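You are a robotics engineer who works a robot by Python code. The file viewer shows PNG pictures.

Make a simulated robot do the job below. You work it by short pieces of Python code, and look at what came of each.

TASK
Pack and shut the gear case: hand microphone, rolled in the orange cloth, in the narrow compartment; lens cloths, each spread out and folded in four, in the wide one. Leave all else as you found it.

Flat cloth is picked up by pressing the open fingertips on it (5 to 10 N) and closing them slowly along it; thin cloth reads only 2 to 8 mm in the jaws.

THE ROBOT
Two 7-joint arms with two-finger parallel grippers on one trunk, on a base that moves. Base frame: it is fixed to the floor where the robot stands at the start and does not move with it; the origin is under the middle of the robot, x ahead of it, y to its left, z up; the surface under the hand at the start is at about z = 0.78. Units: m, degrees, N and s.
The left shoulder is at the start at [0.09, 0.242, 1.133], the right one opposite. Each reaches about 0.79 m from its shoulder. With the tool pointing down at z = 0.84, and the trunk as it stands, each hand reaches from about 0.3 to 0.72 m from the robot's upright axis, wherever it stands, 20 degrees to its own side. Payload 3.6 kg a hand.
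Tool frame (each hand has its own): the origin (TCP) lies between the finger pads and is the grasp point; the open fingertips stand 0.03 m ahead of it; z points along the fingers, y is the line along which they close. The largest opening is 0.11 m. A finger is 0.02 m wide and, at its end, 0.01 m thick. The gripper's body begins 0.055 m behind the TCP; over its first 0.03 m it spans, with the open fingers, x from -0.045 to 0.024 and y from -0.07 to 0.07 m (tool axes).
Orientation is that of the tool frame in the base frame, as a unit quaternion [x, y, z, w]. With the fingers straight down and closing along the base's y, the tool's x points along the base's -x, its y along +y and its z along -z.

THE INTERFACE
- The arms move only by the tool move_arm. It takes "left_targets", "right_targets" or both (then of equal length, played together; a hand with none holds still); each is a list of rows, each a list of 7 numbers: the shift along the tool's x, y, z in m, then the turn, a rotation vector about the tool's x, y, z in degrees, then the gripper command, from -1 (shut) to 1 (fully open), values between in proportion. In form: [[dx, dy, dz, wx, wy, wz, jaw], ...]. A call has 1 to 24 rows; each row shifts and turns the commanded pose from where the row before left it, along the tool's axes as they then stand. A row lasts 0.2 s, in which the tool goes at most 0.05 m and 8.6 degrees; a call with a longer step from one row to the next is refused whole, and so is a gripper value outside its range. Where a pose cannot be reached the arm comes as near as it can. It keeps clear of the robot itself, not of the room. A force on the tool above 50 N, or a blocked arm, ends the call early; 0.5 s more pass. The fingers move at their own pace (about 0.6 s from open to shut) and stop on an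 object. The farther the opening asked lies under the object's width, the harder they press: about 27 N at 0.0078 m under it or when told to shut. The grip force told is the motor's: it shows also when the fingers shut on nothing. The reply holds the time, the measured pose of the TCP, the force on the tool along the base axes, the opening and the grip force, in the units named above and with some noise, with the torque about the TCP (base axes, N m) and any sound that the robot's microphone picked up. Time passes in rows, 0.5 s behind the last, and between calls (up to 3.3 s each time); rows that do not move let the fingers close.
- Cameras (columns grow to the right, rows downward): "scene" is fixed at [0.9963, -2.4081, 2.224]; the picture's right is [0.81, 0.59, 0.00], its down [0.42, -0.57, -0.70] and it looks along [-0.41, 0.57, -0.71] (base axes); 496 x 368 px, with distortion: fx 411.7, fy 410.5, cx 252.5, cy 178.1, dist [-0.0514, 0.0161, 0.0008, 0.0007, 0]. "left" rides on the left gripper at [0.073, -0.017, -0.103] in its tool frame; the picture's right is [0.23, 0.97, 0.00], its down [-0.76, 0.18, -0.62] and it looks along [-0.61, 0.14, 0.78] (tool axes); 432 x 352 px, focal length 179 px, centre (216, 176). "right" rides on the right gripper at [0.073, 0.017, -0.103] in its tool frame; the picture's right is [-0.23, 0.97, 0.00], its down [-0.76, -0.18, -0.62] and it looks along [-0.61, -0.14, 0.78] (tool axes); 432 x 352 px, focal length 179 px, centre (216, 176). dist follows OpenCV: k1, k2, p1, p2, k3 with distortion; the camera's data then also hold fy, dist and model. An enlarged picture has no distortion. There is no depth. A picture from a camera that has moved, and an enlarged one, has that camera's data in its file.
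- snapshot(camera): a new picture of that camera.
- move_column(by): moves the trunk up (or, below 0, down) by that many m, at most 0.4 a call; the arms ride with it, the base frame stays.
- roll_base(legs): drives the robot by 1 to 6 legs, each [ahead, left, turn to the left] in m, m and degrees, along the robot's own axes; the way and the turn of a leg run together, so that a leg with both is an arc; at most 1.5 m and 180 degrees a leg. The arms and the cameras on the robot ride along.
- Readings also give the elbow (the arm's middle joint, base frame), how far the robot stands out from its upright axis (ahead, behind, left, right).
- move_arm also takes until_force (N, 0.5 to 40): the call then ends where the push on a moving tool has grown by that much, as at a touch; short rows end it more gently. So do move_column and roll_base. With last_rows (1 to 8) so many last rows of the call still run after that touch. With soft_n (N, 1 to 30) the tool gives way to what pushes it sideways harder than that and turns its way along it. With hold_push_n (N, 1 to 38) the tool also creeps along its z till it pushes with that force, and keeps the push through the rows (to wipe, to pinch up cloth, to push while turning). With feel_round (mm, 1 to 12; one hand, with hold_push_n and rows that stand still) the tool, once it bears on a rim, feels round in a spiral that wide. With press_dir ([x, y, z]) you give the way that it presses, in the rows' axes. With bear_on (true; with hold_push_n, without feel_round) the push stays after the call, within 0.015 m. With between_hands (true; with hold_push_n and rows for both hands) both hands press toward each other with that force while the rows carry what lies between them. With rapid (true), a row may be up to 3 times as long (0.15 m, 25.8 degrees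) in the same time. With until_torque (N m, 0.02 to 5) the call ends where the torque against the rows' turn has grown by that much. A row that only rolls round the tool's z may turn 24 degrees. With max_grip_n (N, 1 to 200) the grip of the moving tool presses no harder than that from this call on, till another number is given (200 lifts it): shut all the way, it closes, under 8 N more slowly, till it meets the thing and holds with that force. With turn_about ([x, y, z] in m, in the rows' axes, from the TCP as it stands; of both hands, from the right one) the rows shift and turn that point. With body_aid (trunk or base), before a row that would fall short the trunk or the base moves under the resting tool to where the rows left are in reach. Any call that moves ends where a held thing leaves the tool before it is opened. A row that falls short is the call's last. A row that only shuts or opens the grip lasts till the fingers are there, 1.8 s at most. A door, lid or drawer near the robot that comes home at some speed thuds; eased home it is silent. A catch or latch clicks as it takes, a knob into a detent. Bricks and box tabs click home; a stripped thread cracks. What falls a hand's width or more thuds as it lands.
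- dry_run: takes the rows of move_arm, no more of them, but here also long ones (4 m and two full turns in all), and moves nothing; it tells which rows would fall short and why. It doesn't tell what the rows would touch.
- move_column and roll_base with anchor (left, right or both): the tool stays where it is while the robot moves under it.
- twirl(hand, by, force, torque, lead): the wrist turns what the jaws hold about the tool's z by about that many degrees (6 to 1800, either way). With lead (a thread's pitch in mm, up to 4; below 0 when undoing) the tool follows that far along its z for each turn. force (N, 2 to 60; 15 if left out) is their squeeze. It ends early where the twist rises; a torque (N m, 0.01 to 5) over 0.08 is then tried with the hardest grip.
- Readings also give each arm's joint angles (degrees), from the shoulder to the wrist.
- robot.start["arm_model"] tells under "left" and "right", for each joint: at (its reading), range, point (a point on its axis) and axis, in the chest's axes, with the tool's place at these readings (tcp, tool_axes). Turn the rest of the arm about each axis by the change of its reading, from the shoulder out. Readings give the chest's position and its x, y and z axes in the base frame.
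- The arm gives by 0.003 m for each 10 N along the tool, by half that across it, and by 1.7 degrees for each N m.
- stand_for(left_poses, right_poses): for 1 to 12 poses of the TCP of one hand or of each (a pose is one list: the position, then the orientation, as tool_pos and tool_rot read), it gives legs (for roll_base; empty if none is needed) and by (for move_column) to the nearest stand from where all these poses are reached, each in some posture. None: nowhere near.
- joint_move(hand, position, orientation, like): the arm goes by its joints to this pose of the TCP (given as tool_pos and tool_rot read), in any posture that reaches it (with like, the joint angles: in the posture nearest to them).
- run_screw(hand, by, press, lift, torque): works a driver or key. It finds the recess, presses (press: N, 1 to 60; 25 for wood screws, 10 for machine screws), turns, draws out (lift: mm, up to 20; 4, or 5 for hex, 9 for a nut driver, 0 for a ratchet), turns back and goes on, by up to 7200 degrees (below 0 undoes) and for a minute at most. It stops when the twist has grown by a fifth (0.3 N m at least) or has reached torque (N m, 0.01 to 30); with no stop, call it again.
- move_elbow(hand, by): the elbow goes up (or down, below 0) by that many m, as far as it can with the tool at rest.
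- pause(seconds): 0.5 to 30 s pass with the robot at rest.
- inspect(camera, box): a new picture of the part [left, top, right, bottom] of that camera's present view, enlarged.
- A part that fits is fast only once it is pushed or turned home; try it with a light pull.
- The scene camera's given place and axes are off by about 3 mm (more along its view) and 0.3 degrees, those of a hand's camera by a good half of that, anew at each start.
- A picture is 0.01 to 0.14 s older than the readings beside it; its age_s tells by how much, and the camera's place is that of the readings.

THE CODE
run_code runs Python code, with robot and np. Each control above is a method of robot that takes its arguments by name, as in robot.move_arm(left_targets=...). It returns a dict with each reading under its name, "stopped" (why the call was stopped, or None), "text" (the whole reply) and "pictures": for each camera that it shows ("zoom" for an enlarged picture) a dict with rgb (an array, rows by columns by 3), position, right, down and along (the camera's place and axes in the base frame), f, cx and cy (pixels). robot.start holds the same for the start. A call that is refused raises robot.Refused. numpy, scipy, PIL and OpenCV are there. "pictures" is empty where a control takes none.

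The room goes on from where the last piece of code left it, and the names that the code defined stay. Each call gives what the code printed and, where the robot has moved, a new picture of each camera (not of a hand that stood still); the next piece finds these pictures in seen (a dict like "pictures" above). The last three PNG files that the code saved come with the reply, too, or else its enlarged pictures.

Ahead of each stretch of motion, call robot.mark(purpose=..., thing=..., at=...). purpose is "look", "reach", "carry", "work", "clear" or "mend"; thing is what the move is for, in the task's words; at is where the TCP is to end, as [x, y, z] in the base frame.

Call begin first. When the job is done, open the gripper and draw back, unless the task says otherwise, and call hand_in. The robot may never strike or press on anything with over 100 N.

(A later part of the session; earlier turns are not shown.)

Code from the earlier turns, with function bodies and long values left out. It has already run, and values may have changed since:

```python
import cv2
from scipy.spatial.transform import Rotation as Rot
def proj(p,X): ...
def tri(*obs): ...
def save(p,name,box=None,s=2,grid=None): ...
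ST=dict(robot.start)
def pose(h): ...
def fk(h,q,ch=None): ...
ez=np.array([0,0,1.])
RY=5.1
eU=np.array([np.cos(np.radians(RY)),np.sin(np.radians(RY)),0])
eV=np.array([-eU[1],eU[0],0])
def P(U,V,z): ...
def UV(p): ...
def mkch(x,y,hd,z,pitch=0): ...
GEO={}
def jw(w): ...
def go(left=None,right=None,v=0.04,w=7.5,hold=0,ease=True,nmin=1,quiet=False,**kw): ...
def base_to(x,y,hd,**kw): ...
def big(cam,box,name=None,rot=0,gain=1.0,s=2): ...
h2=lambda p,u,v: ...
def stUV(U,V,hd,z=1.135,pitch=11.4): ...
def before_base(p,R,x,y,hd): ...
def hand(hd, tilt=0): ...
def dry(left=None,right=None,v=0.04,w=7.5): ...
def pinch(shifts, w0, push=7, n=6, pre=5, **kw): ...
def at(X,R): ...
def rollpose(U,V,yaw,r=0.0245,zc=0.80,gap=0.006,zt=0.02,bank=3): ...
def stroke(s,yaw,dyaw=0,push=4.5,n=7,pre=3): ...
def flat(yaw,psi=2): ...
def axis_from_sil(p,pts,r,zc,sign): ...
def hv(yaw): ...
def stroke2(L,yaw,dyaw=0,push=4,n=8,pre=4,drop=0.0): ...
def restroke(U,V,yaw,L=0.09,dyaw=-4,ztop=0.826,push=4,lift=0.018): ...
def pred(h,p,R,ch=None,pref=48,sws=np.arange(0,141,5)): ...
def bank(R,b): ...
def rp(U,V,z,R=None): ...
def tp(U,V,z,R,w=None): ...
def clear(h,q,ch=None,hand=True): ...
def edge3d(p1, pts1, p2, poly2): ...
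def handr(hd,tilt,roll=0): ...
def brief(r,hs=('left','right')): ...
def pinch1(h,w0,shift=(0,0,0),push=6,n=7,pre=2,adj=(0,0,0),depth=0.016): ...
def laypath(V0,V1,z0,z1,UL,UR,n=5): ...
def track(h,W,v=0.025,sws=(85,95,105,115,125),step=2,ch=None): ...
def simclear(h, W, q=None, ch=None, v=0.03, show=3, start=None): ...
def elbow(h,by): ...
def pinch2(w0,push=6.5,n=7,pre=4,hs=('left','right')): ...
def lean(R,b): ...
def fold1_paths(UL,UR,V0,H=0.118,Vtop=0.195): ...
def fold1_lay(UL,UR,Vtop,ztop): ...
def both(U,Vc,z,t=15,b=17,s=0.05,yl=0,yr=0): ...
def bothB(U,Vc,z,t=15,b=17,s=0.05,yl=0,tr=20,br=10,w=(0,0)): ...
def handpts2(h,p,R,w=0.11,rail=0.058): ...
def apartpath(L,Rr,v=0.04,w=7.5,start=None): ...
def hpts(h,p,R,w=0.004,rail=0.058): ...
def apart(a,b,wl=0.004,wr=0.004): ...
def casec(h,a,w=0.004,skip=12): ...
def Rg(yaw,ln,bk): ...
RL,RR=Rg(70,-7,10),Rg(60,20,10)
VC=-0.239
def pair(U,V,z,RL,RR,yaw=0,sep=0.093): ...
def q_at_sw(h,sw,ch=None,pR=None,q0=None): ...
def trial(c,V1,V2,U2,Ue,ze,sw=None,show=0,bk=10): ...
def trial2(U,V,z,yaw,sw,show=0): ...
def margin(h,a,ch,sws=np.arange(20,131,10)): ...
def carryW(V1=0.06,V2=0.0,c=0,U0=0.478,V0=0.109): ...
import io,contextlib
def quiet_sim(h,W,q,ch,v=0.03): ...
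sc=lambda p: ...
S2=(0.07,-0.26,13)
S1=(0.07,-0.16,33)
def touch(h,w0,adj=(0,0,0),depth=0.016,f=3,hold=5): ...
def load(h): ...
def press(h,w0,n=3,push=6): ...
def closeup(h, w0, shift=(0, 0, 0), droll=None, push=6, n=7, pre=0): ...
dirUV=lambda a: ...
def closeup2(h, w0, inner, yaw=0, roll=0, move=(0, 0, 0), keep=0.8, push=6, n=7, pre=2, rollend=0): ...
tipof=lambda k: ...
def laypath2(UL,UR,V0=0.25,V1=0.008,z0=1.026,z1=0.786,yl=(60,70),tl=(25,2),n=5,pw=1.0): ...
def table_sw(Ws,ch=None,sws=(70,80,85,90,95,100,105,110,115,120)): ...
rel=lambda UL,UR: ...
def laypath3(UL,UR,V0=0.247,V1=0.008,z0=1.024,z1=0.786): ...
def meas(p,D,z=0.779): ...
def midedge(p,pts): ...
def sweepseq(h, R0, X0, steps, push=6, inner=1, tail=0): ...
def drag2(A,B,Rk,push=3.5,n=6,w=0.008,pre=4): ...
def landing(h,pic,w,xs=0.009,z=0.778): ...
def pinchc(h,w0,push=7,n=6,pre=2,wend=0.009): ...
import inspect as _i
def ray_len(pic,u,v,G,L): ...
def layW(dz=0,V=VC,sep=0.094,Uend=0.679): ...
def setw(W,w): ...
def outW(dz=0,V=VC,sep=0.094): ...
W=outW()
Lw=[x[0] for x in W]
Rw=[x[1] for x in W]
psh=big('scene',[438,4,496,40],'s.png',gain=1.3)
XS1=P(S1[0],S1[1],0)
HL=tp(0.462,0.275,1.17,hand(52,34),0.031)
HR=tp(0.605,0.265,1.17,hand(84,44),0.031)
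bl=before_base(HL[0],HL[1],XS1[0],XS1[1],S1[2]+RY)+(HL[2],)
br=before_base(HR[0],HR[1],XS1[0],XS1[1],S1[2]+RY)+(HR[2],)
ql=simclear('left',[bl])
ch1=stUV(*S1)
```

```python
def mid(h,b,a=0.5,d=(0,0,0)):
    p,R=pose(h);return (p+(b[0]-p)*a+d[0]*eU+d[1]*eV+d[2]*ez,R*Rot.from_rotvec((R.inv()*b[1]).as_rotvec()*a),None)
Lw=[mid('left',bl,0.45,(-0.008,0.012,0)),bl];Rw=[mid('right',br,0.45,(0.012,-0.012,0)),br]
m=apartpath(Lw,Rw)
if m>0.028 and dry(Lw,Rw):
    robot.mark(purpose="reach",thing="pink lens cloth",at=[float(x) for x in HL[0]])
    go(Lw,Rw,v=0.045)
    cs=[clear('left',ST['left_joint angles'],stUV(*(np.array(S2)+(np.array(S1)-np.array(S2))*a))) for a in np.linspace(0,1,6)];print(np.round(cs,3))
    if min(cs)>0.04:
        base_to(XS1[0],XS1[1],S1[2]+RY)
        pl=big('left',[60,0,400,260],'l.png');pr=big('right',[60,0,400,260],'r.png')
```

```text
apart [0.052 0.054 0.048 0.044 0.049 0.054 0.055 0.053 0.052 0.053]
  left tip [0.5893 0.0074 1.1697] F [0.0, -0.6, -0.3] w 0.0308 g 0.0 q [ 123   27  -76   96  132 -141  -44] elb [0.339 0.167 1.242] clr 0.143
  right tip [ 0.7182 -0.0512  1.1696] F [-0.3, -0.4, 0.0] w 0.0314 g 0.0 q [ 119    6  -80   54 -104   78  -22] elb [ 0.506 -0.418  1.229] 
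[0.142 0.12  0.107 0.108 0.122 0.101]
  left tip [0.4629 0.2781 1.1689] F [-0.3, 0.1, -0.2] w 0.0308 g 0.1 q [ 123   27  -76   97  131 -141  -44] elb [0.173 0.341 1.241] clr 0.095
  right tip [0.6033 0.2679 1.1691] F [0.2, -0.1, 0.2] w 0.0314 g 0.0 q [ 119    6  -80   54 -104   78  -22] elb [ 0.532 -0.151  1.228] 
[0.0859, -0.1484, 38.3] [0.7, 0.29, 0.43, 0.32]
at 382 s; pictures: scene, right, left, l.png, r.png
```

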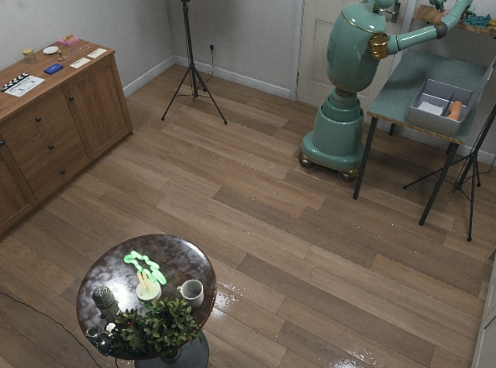

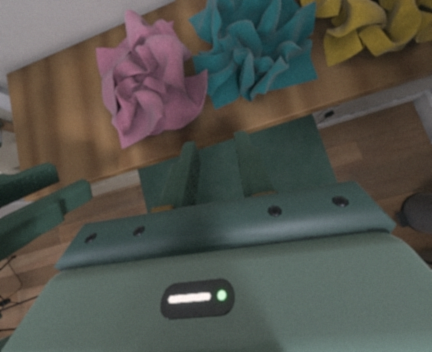

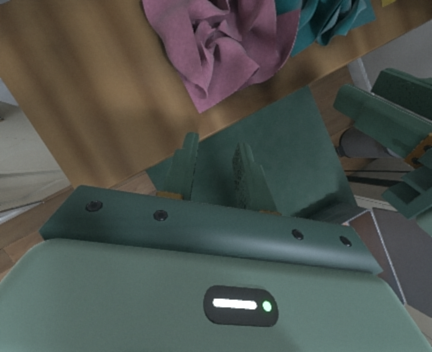

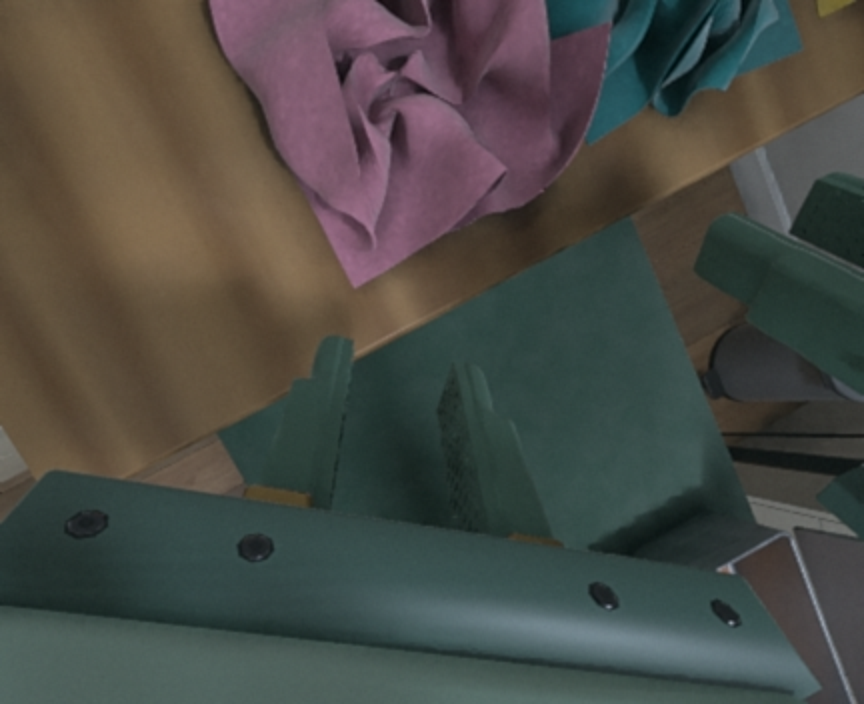

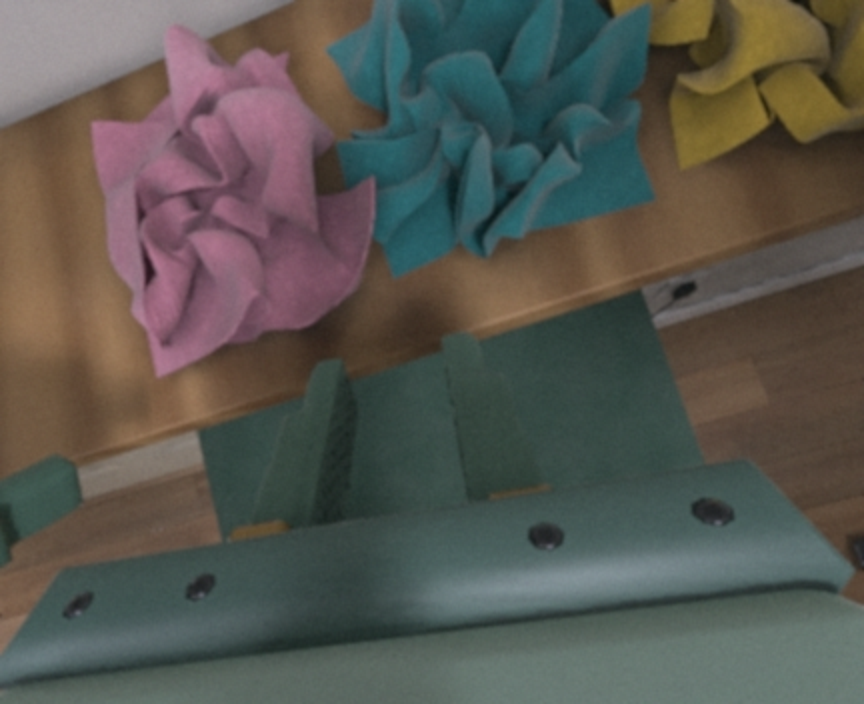

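```python
for n,ob in {'FL':[(pl,356,287),(pr,160,376),(psh,50,332)],'FR':[(pl,611,23),(pr,374,178),(psh,485,287)],'tealFL':[(pl,589,143),(pr,396,277),(psh,424,402)],'tealFR':[(pl,803,49),(pr,654,199),(psh,781,479)],'yFL':[(pl,822,16),(pr,682,169),(psh,828,479)],'notch':[(pl,550,40),(pr,318,197)]}.items():
    X,e=tri(*[h2(*o) for o in ob]);X2,e2=tri(*[h2(*o) for o in ob[:2]]);print(n,np.round(UV(X),4),e,np.round(UV(X2),4),e2)
pl2=big('left',[240,0,340,110],'l.png',gain=1.4);pr2=big('right',[140,45,240,140],'r.png',gain=1.4)
pl3=big('left',[160,40,260,125],'l3.png',gain=1.4)
```

```text
FL [0.4731 0.324  1.0966] [0.0016, 0.0014, 0.0016] [0.4743 0.3236 1.0986] [0.001, 0.001]
FR [0.6136 0.3653 1.129 ] [0.0007, 0.0009, 0.001] [0.6135 0.3649 1.1304] [0.0004, 0.0004]
tealFL [0.6097 0.3352 1.0953] [0.0013, 0.0011, 0.0018] [0.6099 0.3349 1.0974] [0.0005, 0.0005]
tealFR [0.7365 0.3303 1.0957] [0.0014, 0.0016, 0.0011] [0.7334 0.3292 1.0998] [0.0007, 0.0007]
yFL [0.752  0.3402 1.0956] [0.0015, 0.0012, 0.0016] [0.7493 0.3391 1.0995] [0.0003, 0.0003]
notch [0.5871 0.369  1.128 ] [0.0007, 0.0007] [0.5871 0.369  1.128 ] [0.0007, 0.0007]
at 382 s; pictures: l.png, r.png, l3.png
```

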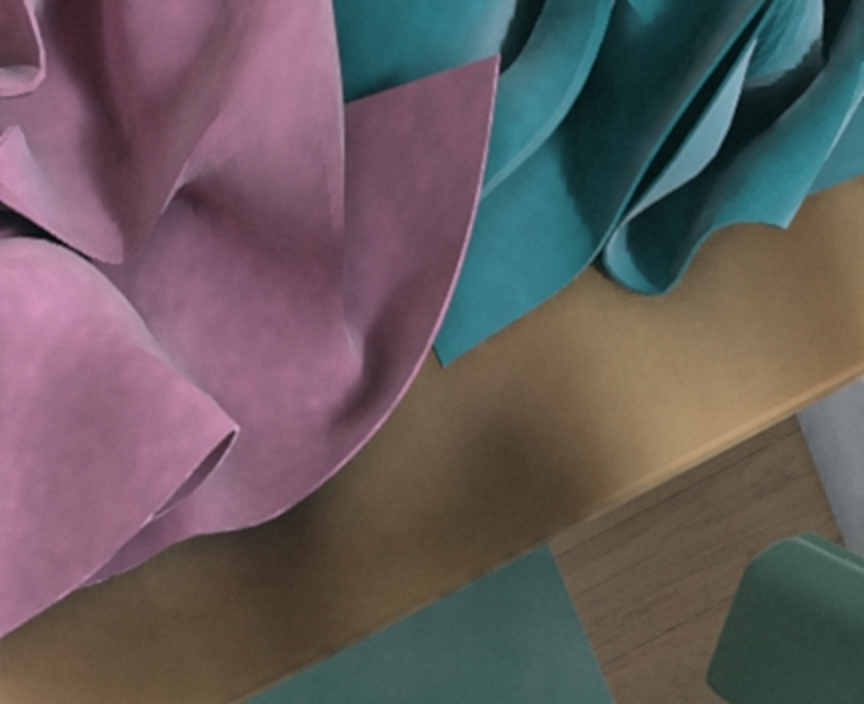

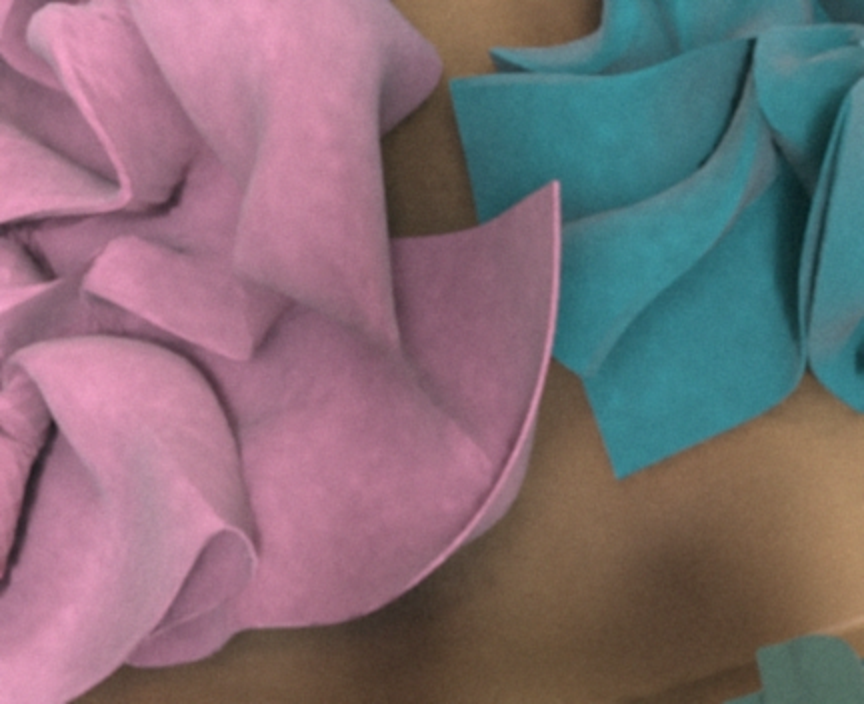

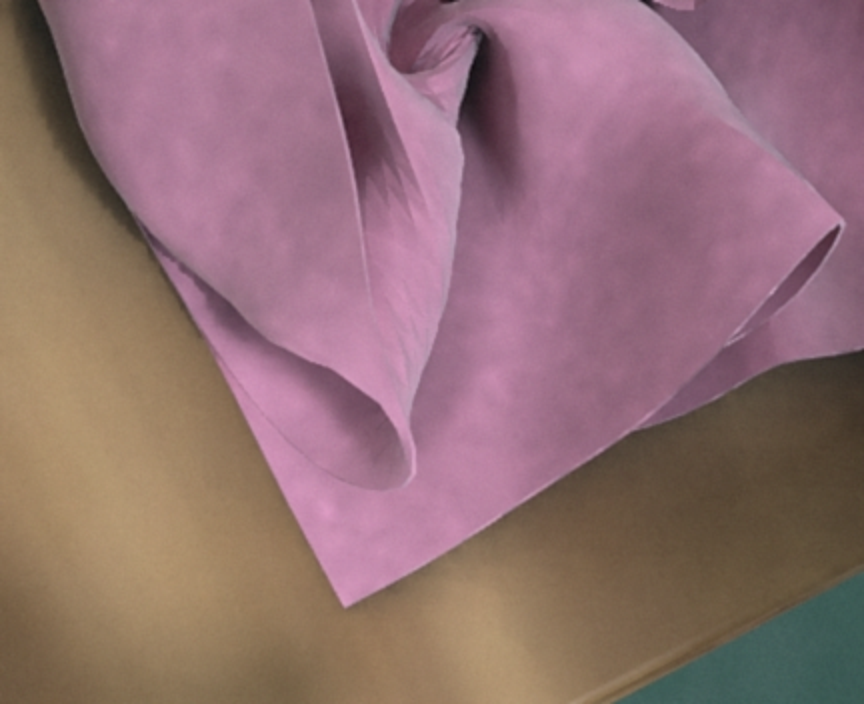

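```python
def curve3(pa,A,pb,B,n=60):
    B=np.array(B,float);t=np.linspace(0,len(B)-1,n);Bi=np.c_[np.interp(t,range(len(B)),B[:,0]),np.interp(t,range(len(B)),B[:,1])];out=[]
    for a in A:
        rs=[tri(h2(pa,*a),h2(pb,*b)) for b in Bi];k=int(np.argmin([r[1][0] for r in rs]));out.append(UV(rs[k][0]));print('  ',a,np.round(out[-1],4),rs[k][1][0],k)
    return np.array(out)
E=curve3(pl2,[(498,57),(490,150),(470,240),(440,325),(400,400),(350,458),(290,510)],pr2,[(557,181),(557,260),(551,340),(535,410),(505,480),(465,540),(410,585),(350,617),(240,630)])
E2=curve3(pr2,[(557,181),(520,203),(480,226),(440,236),(395,239)],pl2,[(498,57),(420,80),(345,103)])
print('teal')
for a,b in [((443,366),(618,478)),((482,190),(597,372))]: X,e=tri(h2(pl2,*a),h2(pr2,*b));print(np.round(UV(X),4),e)
print('pink fold tip');X,e=tri(h2(pl2,358,370),h2(pr2,405,360));print(np.round(UV(X),4),e)
X,e=tri(h2(pl2,238,430),h2(pr2,228,528));print(np.round(UV(X),4),e)
X,e=tri(h2(pl,374,248),h2(pr,160,345));print('left loop',np.round(UV(X),4),e)
meas(pl3,{'c':(346,606),'side':(215,355),'side2':(145,235),'front':(500,520),'front2':(640,425)},1.099)
```

```text
(498, 57) [0.613  0.3647 1.1304] 0.0 1
   (490, 150) [0.6091 0.354  1.1268] 0.0002 9
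   (470, 240) [0.6034 0.3436 1.1222] 0.0003 18
   (440, 325) [0.596  0.3349 1.118 ] 0.0001 26
   (400, 400) [0.5865 0.3276 1.1143] 0.0003 34
   (350, 458) [0.5741 0.3223 1.1131] 0.0002 43
   (290, 510) [0.5552 0.3174 1.1213] 0.0 55
   (557, 181) [0.6133 0.3652 1.1307] 0.0007 0
   (520, 203) [0.6071 0.3666 1.1284] 0.0 16
   (480, 226) [0.599  0.3759 1.114 ] 0.0 57
   (440, 236) [0.5931 0.372  1.1212] 0.0005 57
   (395, 239) [0.5871 0.3689 1.1281] 0.0004 59
teal
[0.6088 0.3339 1.0983] [0.0007, 0.0007]
[0.6118 0.3485 1.1158] [0.0041, 0.0041]
pink fold tip
[0.5805 0.341  1.1245] [0.0092, 0.0092]
[0.5495 0.3322 1.1272] [0.0008, 0.0008]
left loop [0.4872 0.3323 1.113 ] [0.0012, 0.0012]
  c [0.473 0.323 1.099];  side [0.473 0.361 1.099];  side2 [0.472 0.379 1.099];  front [0.499 0.324 1.099];  front2 [0.524 0.327 1.099];
at 382 s; pictures: none, as the robot has not moved
```

```python
curve3(pl2,[(484,192),(520,165),(560,125),(590,72),(610,10)],pr2,[(590,376),(615,335),(650,300),(690,270),(725,232),(750,190),(765,140)])
print('back boundary');curve3(pl2,[(503,72),(525,50),(550,15)],pr2,[(562,222),(620,208),(680,185),(715,150),(745,90),(755,45)])
pt=big('scene',[455,12,475,30],'s.png',gain=1.4)
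def show(pic,pts,name,gain=1.4):
    a=np.clip(np.asarray(pic['rgb'])*gain,0,255).astype(np.uint8).copy();a=cv2.resize(a,None,fx=2,fy=2,interpolation=cv2.INTER_CUBIC)
    for X in pts:
        u,v=np.array(proj(pic,X))*2;cv2.circle(a,(int(u),int(v)),3,(255,255,0),-1)
    save(a,name,s=1)
```

```text
(484, 192) [0.619  0.3541 1.1105] 0.0001 15
   (520, 165) [0.624  0.3541 1.1143] 0.0001 22
   (560, 125) [0.6326 0.3568 1.1158] 0.0 34
   (590, 72) [0.64   0.3618 1.1172] 0.0001 46
   (610, 10) [0.6459 0.369  1.1191] 0.0001 59
back boundary
   (503, 72) [0.6244 0.3679 1.1176] 0.0001 15
   (525, 50) [0.6333 0.3714 1.1138] 0.0 26
   (550, 15) [0.6391 0.3742 1.1147] 0.0001 36
at 382 s; pictures: s.png
```

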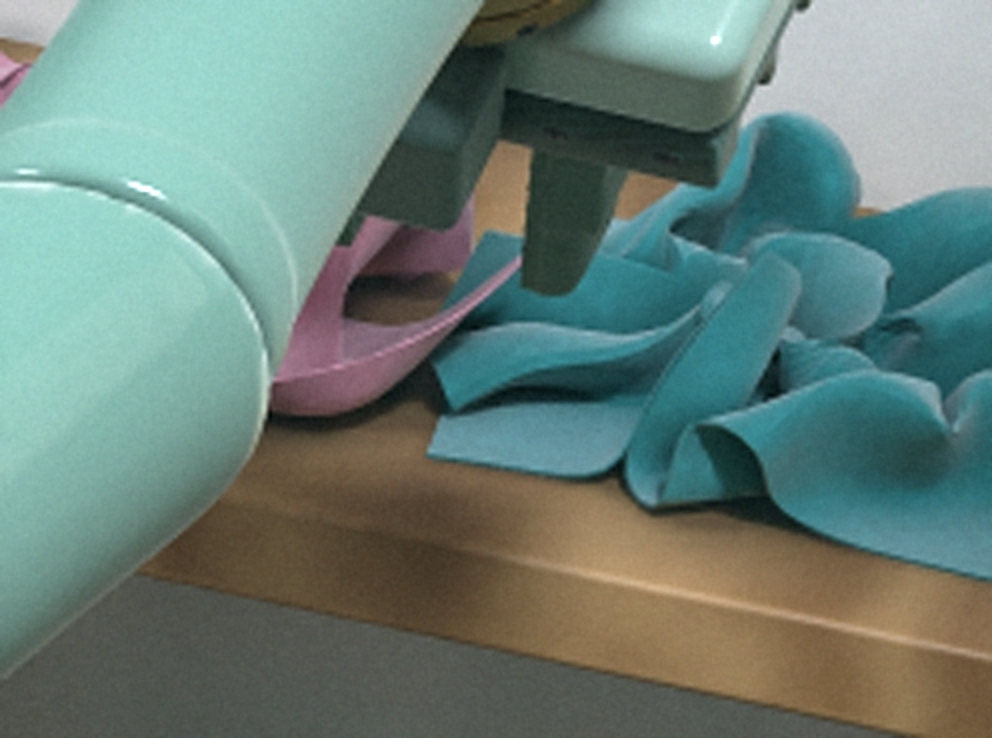

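```python
RG=hand(65,38)
Rw=[tp(0.597,0.322,1.148,hand(70,40),0.028),tp(0.6055,0.3475,1.115,RG,0.028)]
for hd,tl in((0,20),(10,25),(20,25)):
    Lw=[tp(0.448,0.29,1.16,hand((52+hd)/2-5,(34+tl)/2),0.031),tp(0.445,0.30,1.15,hand(hd,tl),0.031)]
    print(hd,tl,quiet_sim('left',Lw+[tp(0.49,0.322,1.10,hand(hd,tl))],None,None)[0],dry(Lw,Rw));apartpath(Lw,Rw)
table_sw([tp(0.49,0.322,1.10,hand(0,20)),tp(0.375,0.165,1.12,hand(10,20)),tp(0.366,0.247,1.024,lean(hand(0,15),15)),tp(0.366,0.247,1.024,lean(hand(25,15),15)),tp(0.366,0.247,1.024,hand(54,24))],None,sws=(50,60,70,80,90,100,110,120,130))
```

```text
DRY 9 rows: right hand would fall short: row 7, 8, 9 (row 7: joint 2 at its end (1 is at the shoulder); short by 0.006 m and 1.0 degrees; no clear posture reaches the last pose from here; it does with the base 0.071 m ahead and 0.071 to the left; it does with the tool turned by [28.0, -10.0, 0.0] degrees about the base axes; with body_aid the robot looks for a place from which the rows are in reach)
0 20 left min clearance 56 mm max err 0.000 end swivel 64 False
apart [0.05  0.05  0.053 0.056 0.051 0.051 0.055 0.05  0.046]
DRY 7 rows: right hand would fall short: row 6, 7 (row 6: the arm is stretched; short by 0.018 m and 2.0 degrees; no clear posture reaches the last pose from here; it does with the base 0.071 m ahead and 0.071 to the left; it does with the tool turned by [28.0, -10.0, 0.0] degrees about the base axes; with body_aid the robot looks for a place from which the rows are in reach)
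10 25 left min clearance 48 mm max err 0.000 end swivel 62 False
apart [0.049 0.051 0.055 0.05  0.05  0.055 0.055]
DRY 6 rows: right hand would fall short: row 5, 6 (row 5: joint 2 at its end (1 is at the shoulder); short by 0.012 m and 2.0 degrees; no clear posture reaches the last pose from here; it does with the base 0.071 m ahead and 0.071 to the left; it does with the tool turned by [28.0, -10.0, 0.0] degrees about the base axes; with body_aid the robot looks for a place from which the rows are in reach)
20 25 left min clearance 54 mm max err 0.000 end swivel 69 False
apart [0.048 0.049 0.054 0.048 0.05  0.051]
[0.49  0.322 1.1  ] 50: 27(-155) 60: 47(-140) 70: 69(-128) 80: 67(-118) 90: 68(-108) 100: 74(-99) 110: 83(-90) 120: 97(-82) 130:115(-75)
[0.375 0.165 1.12 ] 110: 72(-140) 120: 69(-125) 130: 73(-112)
[0.366 0.247 1.024] 90: 36(-147) 100: 45(-130) 110: 48(-115) 120: 58(-102) 130: 76(-90)
[0.366 0.247 1.024] 100: 53(-149) 110: 53(-131) 120: 60(-117) 130: 74(-104)
[0.366 0.247 1.024] 100: 51(-144) 110: 51(-127) 120: 59(-113) 130: 74(-100)
at 382 s; pictures: scene
```

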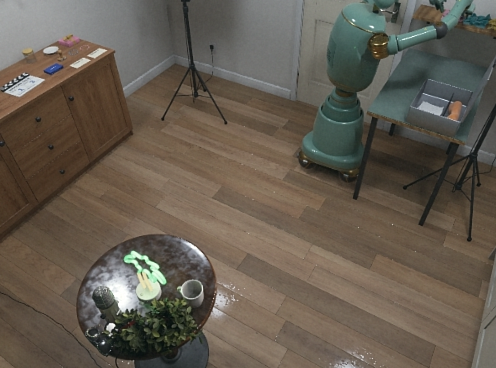

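```python
for hd,tl in((65,46),(65,50),(65,54),(70,48),(72,52),(60,54)):
    Rw=[tp(0.596,0.320,1.145,hand((hd+84)/2-4,(tl+44)/2+1),0.028),tp(0.6055,0.3475,1.115,hand(hd,tl),0.028)]
    b=io.StringIO()
    with contextlib.redirect_stdout(b): ok=dry(None,Rw);q=simclear('right',Rw,show=0)
    print(hd,tl,ok,np.round(q))
print(GEO['right']['lim'],GEO['left']['lim'])
```

```text
65 46 True [ 116.  -12.  -86.   35. -116.   68.    1.]
65 50 True [ 114.   -8.  -86.   45. -120.   64.    9.]
65 54 True [ 113.   -4.  -86.   52. -125.   60.   17.]
70 48 True [ 114.   -9.  -84.   39. -114.   65.   -3.]
72 52 True [ 112.   -5.  -83.   47. -117.   60.    1.]
60 54 False [ 114.   -6.  -89.   52. -129.   62.   24.]
[[ -66.  170.]
 [ -23.  147.]
 [-147.  147.]
 [   2.  144.]
 [-164.  164.]
 [-164.  164.]
 [-172.  172.]] [[ -66.  170.]
 [ -23.  147.]
 [-147.  147.]
 [   2.  144.]
 [-164.  164.]
 [-164.  164.]
 [-172.  172.]]
at 382 s; pictures: scene
```

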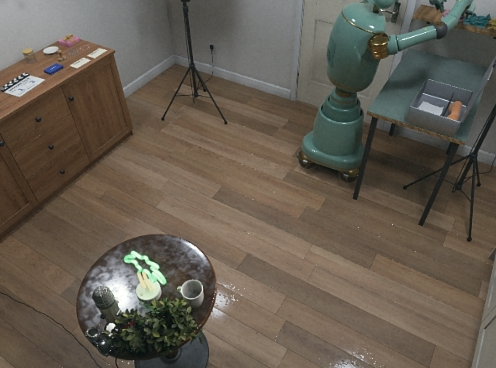

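```python
Rw=[tp(0.596,0.320,1.145,hand(71,47),0.028),tp(0.6055,0.3475,1.115,hand(66,48),0.028)]
Lw=[tp(0.452,0.29,1.16,hand(30,29),0.031),tp(0.452,0.30,1.15,hand(15,25),0.031)]
s,_=quiet_sim('left',Lw,None,None);print(s)
if apartpath(Lw,Rw)>0.03 and dry(Lw,Rw):
    robot.mark(purpose="reach",thing="pink lens cloth",at=[float(x) for x in Rw[-1][0]])
    go(Lw,Rw,v=0.02)
    pr2=big('right',[160,90,270,190],'r.png',gain=1.4);pl2=big('left',[170,0,350,150],'l.png',gain=1.4);pt=big('scene',[452,10,474,30],'s.png',gain=1.4)
```

```text
left min clearance 64 mm max err 0.000 end swivel 75
apart [0.048 0.047 0.052 0.043 0.04  0.039 0.039]
  left tip [0.4523 0.2994 1.1506] F [-0.1, 0.1, -0.1] w 0.0308 g 0.1 q [ 107   34  -55   95  134 -139  -89] elb [0.153 0.372 1.173] clr 0.064
  right tip [0.6051 0.3469 1.1155] F [-0.1, -0.3, -0.2] w 0.0283 g 0.1 q [ 115  -10  -86   40 -117   66    4] elb [ 0.48  -0.08   1.203]
at 385 s; pictures: scene, right, left, r.png, l.png, s.png
```

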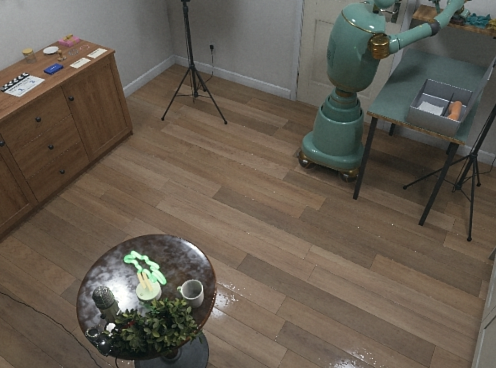

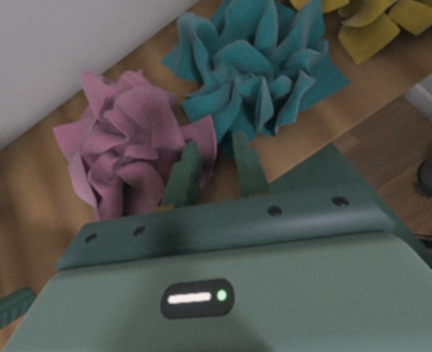

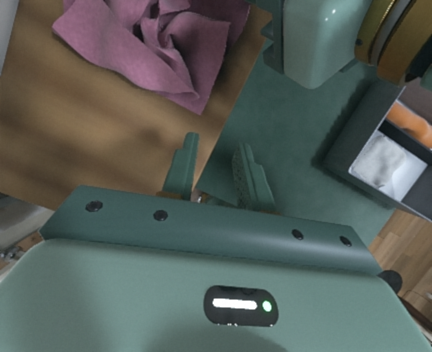

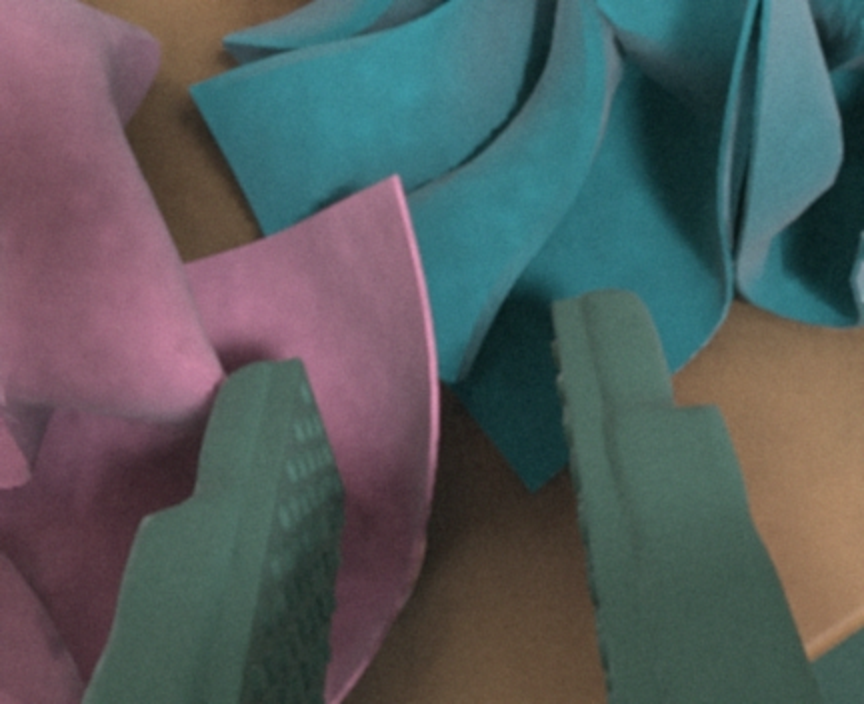

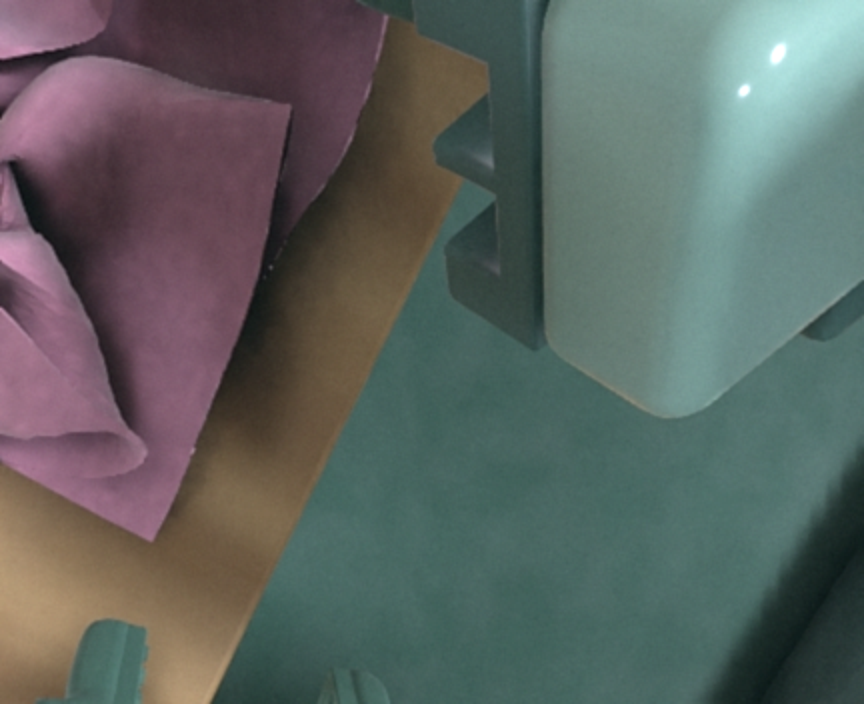

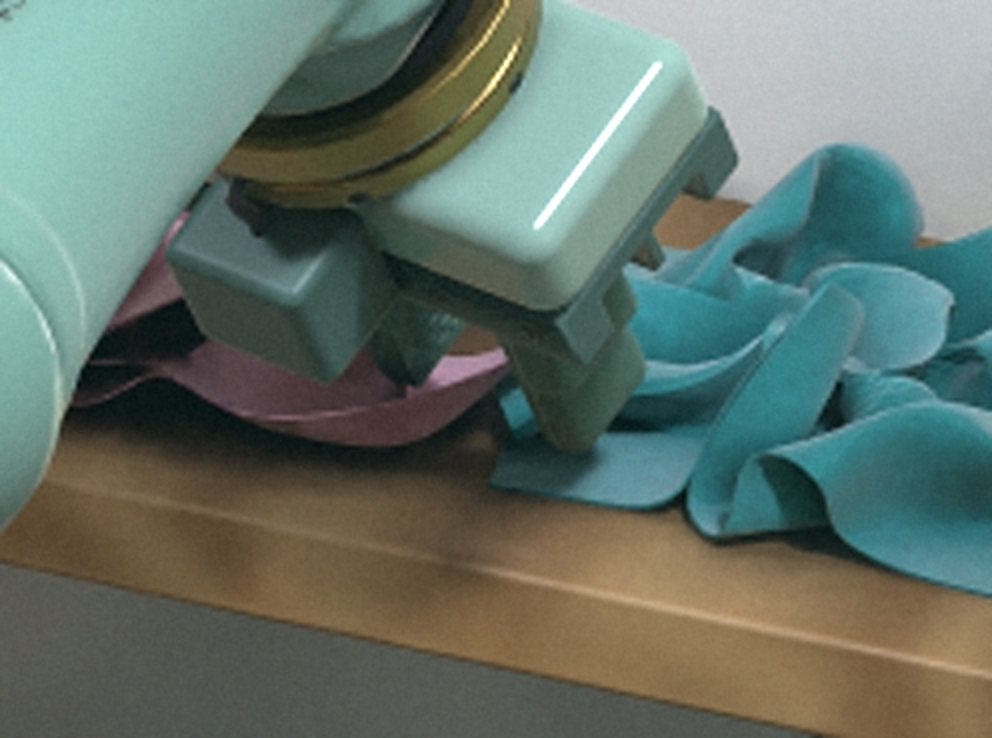

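```python
p,R=pose('right');yv=R.apply([0,1,0]);print(np.round([yv@eU,yv@eV],2))
c=-yv if yv@eU>0 else yv
go(None,[(p+c*0.003-ez*0.002+dirUV(66)*0.001,R,jw(0.022)),(p+c*0.010-ez*0.002+dirUV(66)*0.002,R,jw(0.006)),(None,None,-1)],v=0.003,ease=False,hold=2)
pr2=big('right',[160,90,270,190],'r.png',gain=1.4);pt=big('scene',[452,10,474,30],'s.png',gain=1.4)
```

```text
[ 0.91 -0.41]
  right tip [0.5968 0.3525 1.1136] F [0.1, -0.5, 0.2] w 0.002 g 3.1 q [ 115  -11  -86   40 -118   66    5] elb [ 0.475 -0.076  1.202]
at 387 s; pictures: scene, right, r.png, s.png
```

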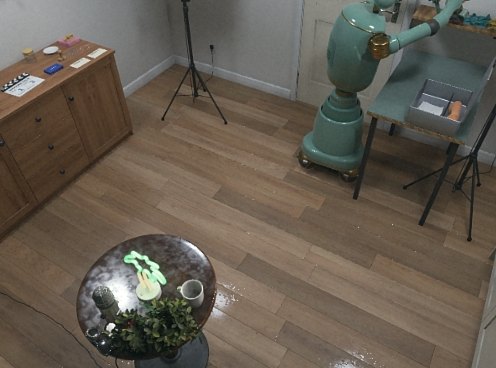

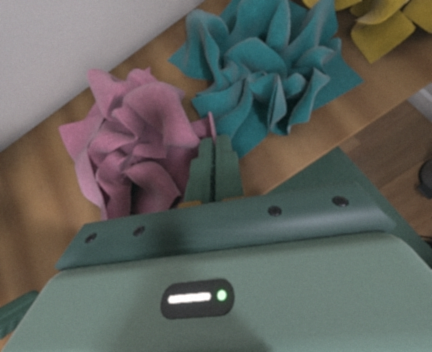

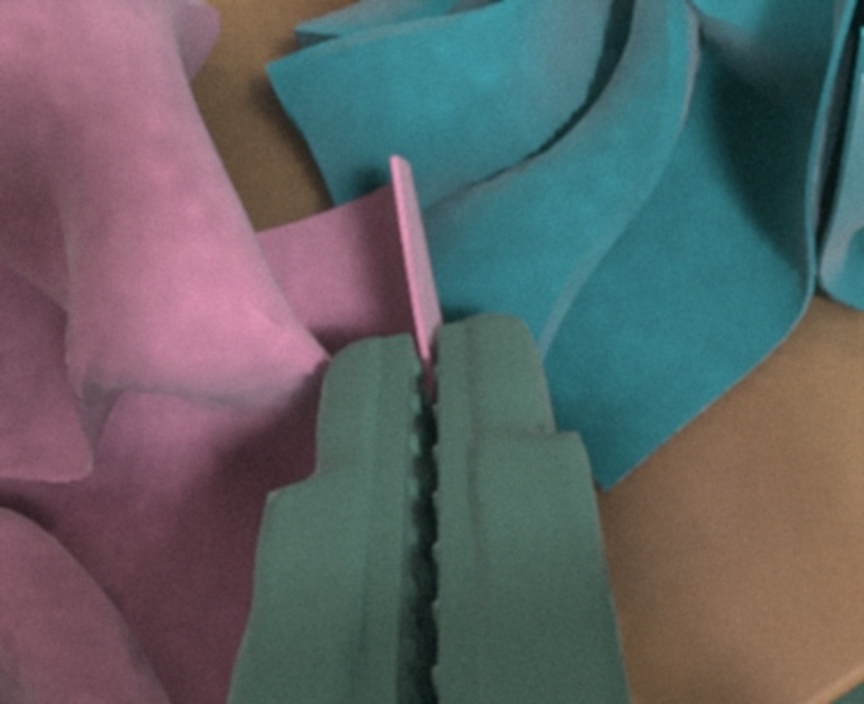

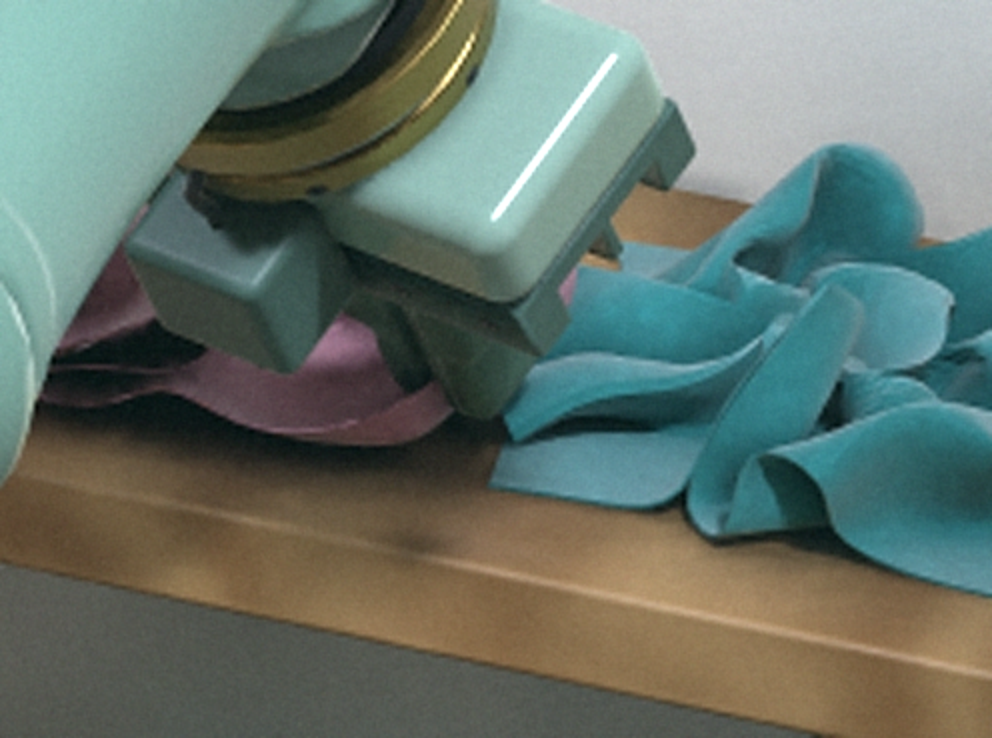

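```python
pl2=big('left',[150,50,250,130],'l.png',gain=1.4)
pr_=pose('right')
for hd,tl in((5,15),(10,22),(20,25)):
    a=tp(0.493,0.325,1.10,hand(hd,tl))
    print(hd,tl,[round(apart(a,b,0.031),3) for b in (pr_,tp(0.615,0.33,1.135,hand(66,48)),tp(0.63,0.31,1.14,hand(62,48)),tp(0.63,0.31,1.14,hand(72,46)))])
```

```text
5 15 [np.float64(0.012), np.float64(0.024), np.float64(0.039), np.float64(0.051)]
10 22 [np.float64(0.013), np.float64(0.029), np.float64(0.044), np.float64(0.059)]
20 25 [np.float64(0.011), np.float64(0.024), np.float64(0.039), np.float64(0.053)]
at 387 s; pictures: l.png
```

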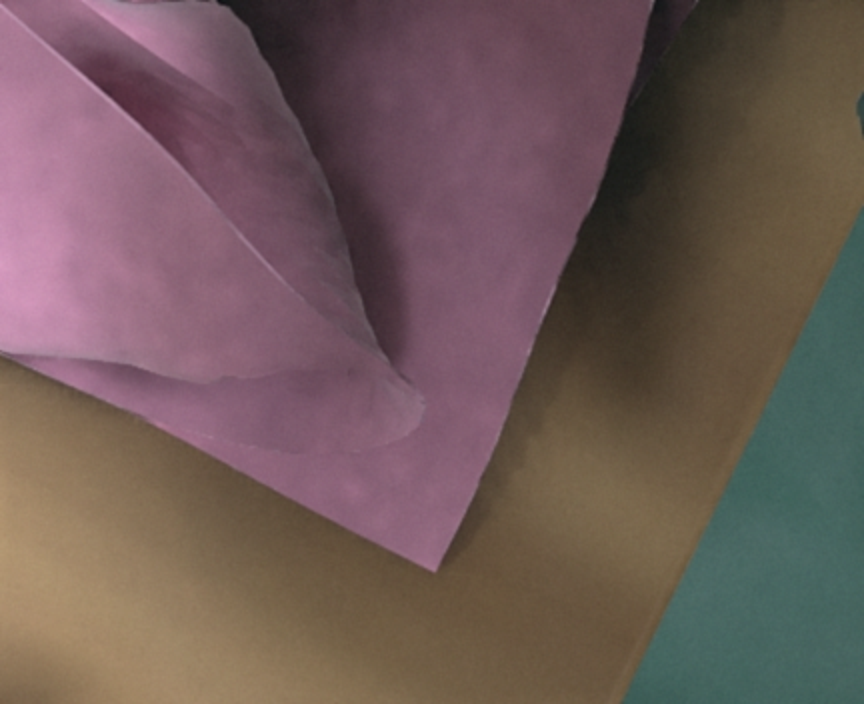

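```python
Rw=[tp(0.605,0.34,1.13,hand(67,48),0),tp(0.628,0.312,1.138,hand(68,47),0)]
Lw=[tp(0.466,0.302,1.138,hand(11,23),0.031),tp(0.486,0.305,1.116,hand(6,20),0.031)]
s,_=quiet_sim('left',Lw,None,None);print(s)
if apartpath(Lw,Rw)>0.025 and dry(Lw,Rw):
    robot.mark(purpose="reach",thing="pink lens cloth",at=[float(x) for x in Lw[-1][0]])
    go(Lw,Rw,v=0.015)
    pr2=big('right',[60,40,270,210],'r.png',gain=1.4);pl2=big('left',[140,70,270,180],'l.png',gain=1.4)
```

```text
left min clearance 67 mm max err 0.000 end swivel 70
apart [0.036 0.05  0.05 ]
  left tip [0.4855 0.3048 1.1162] F [0.3, 0.2, -0.4] w 0.0308 g 0.1 q [ 102   28  -53   84  131 -141 -102] elb [0.186 0.356 1.15 ] clr 0.064
  right tip [0.629  0.312  1.1379] F [0.2, -0.3, 0.0] w 0.002 g 3.8 q [ 117   -2  -84   46 -114   69   -2] elb [ 0.507 -0.111  1.214]
at 388 s; pictures: scene, right, left, r.png, l.png
```

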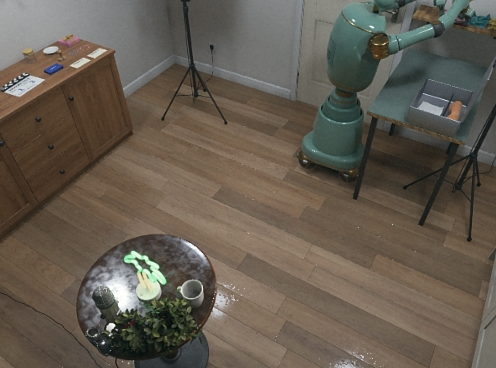

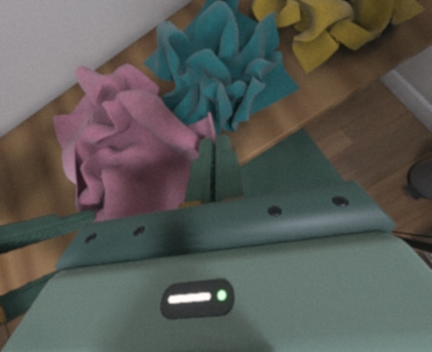

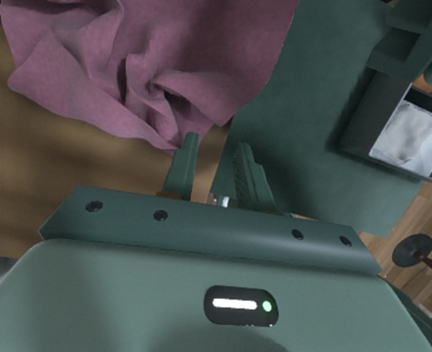

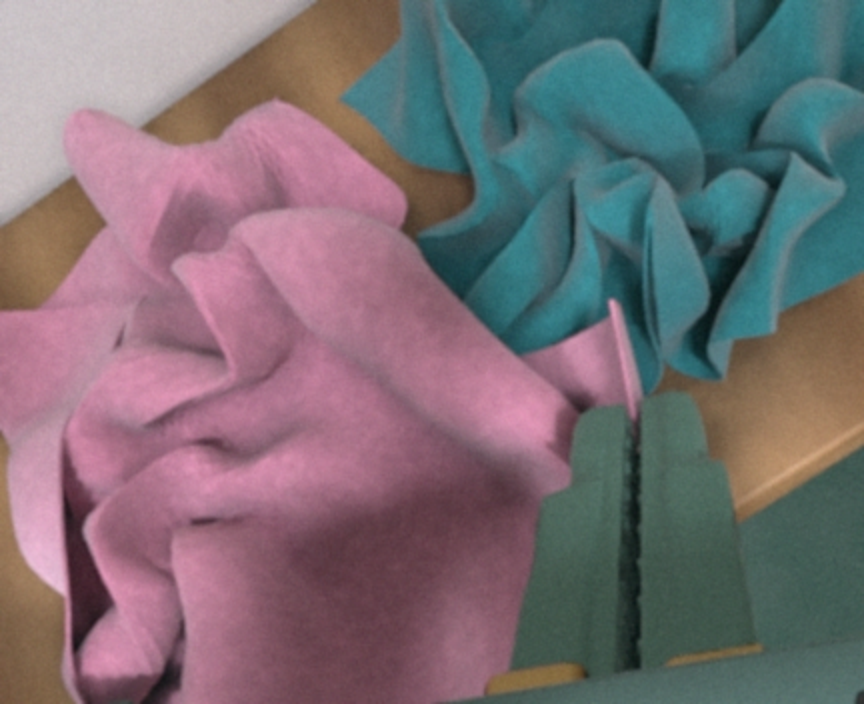

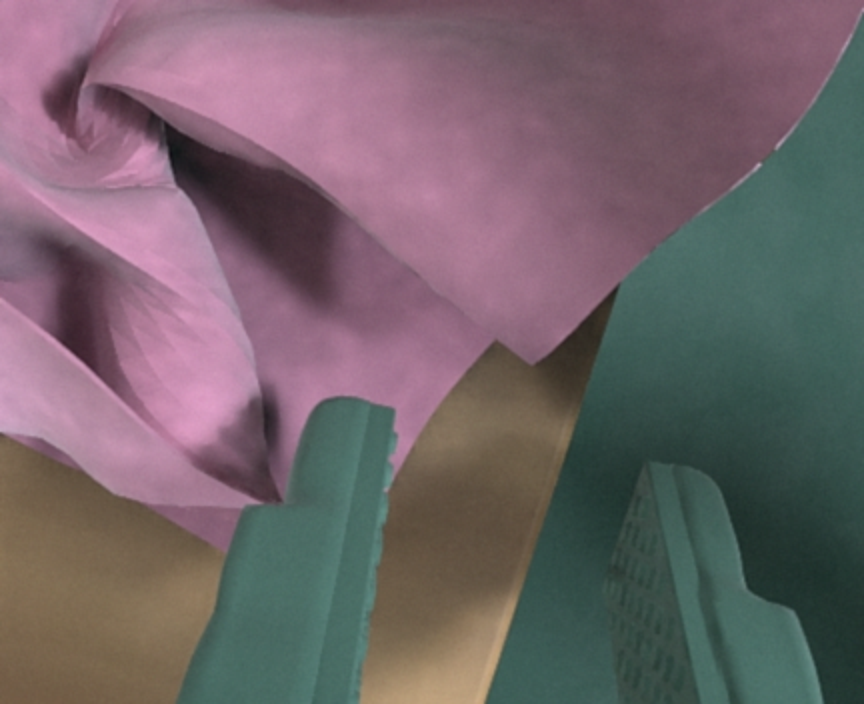

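```python
meas(pl2,{'e1':(392,485),'e2':(430,415),'e3':(495,342),'side':(225,550),'side2':(150,508),'pleat z1.105':(533,362,1.105),'pleat z1.115':(533,362,1.115),'loop':(283,502,1.113),'loopb':(262,380,1.113),'shelf':(600,340,1.098),'shelf2':(490,700,1.098)},1.099)
pr3=big('right',[20,150,160,260],'r.png',gain=1.5)
pt=big('scene',[438,8,466,32],'s.png',gain=1.4)
print(np.round(np.array(proj(pl2,P(0.473,0.323,1.099)))*2))
```

```text
e1 [0.479 0.319 1.099];  e2 [0.49  0.316 1.099];  e3 [0.502 0.31  1.099];  side [0.462 0.339 1.099];  side2 [0.465 0.351 1.099];  pleat z1.105 [0.502 0.305 1.105];  pleat z1.115 [0.502 0.306 1.115];  loop [0.474 0.332 1.113];  loopb [0.489 0.339 1.113];  shelf [0.507 0.296 1.098];  shelf2 [0.45  0.294 1.098];
[352. 512.]
at 388 s; pictures: r.png, s.png
```

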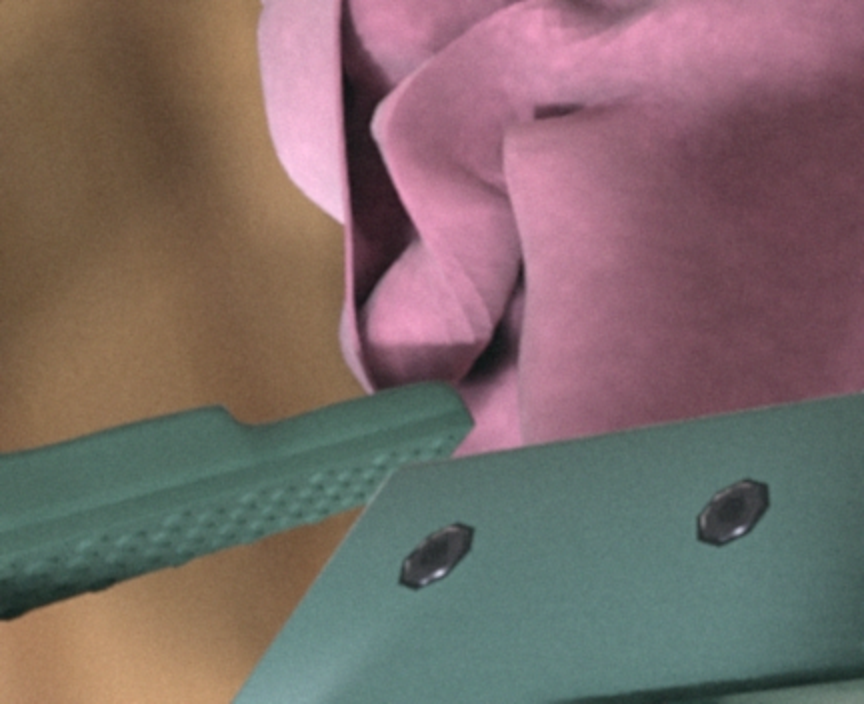

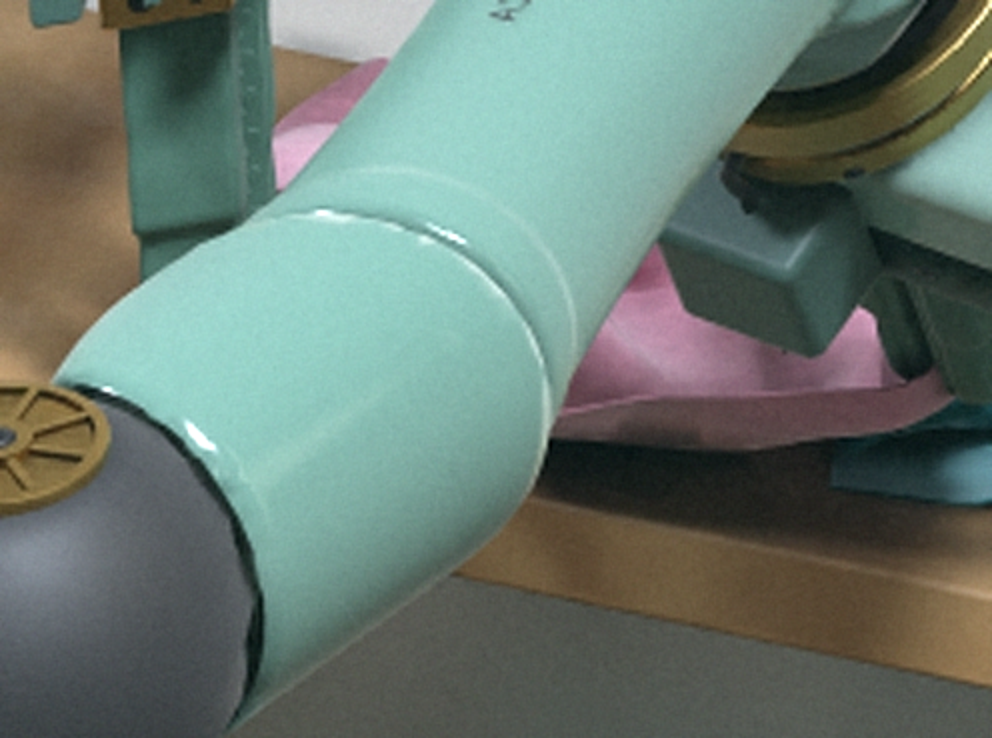

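```python
RG=handr(0,20,2)
Lw=[tp(0.478,0.306,1.107,RG,0.028),tp(0.479,0.3215,1.1065,RG,0.027)]
s,_=quiet_sim('left',Lw,None,None);print(s)
go(Lw,None,v=0.008,until_force=4,quiet=True)
touch('left',0.027,depth=0.012);load('left')
pl2=big('left',[160,90,270,180],'l.png',gain=1.4);pr3=big('right',[20,150,160,260],'r.png',gain=1.5)
```

```text
left min clearance 64 mm max err 0.000 end swivel 65
STOPPED: stopped in row 3 (left hand): the force on the tool changed by as much as was asked; the commanded pose now li
  left tip [0.4789 0.3211 1.0995] F [0.0, 0.1, 0.2] w 0.0274 g 0.0 q [  98   29  -50   86  129 -142 -110] elb [0.178 0.362 1.132] clr 0.054
  F tool [ 0.6 -0.4  0.1] T [-0.056 -0.104  0.005] load at tool y = -0.5008 (fingers at +-0.0177) tip [0.4789 0.3211 1.0995]
at 391 s; pictures: scene, left, l.png, r.png
```

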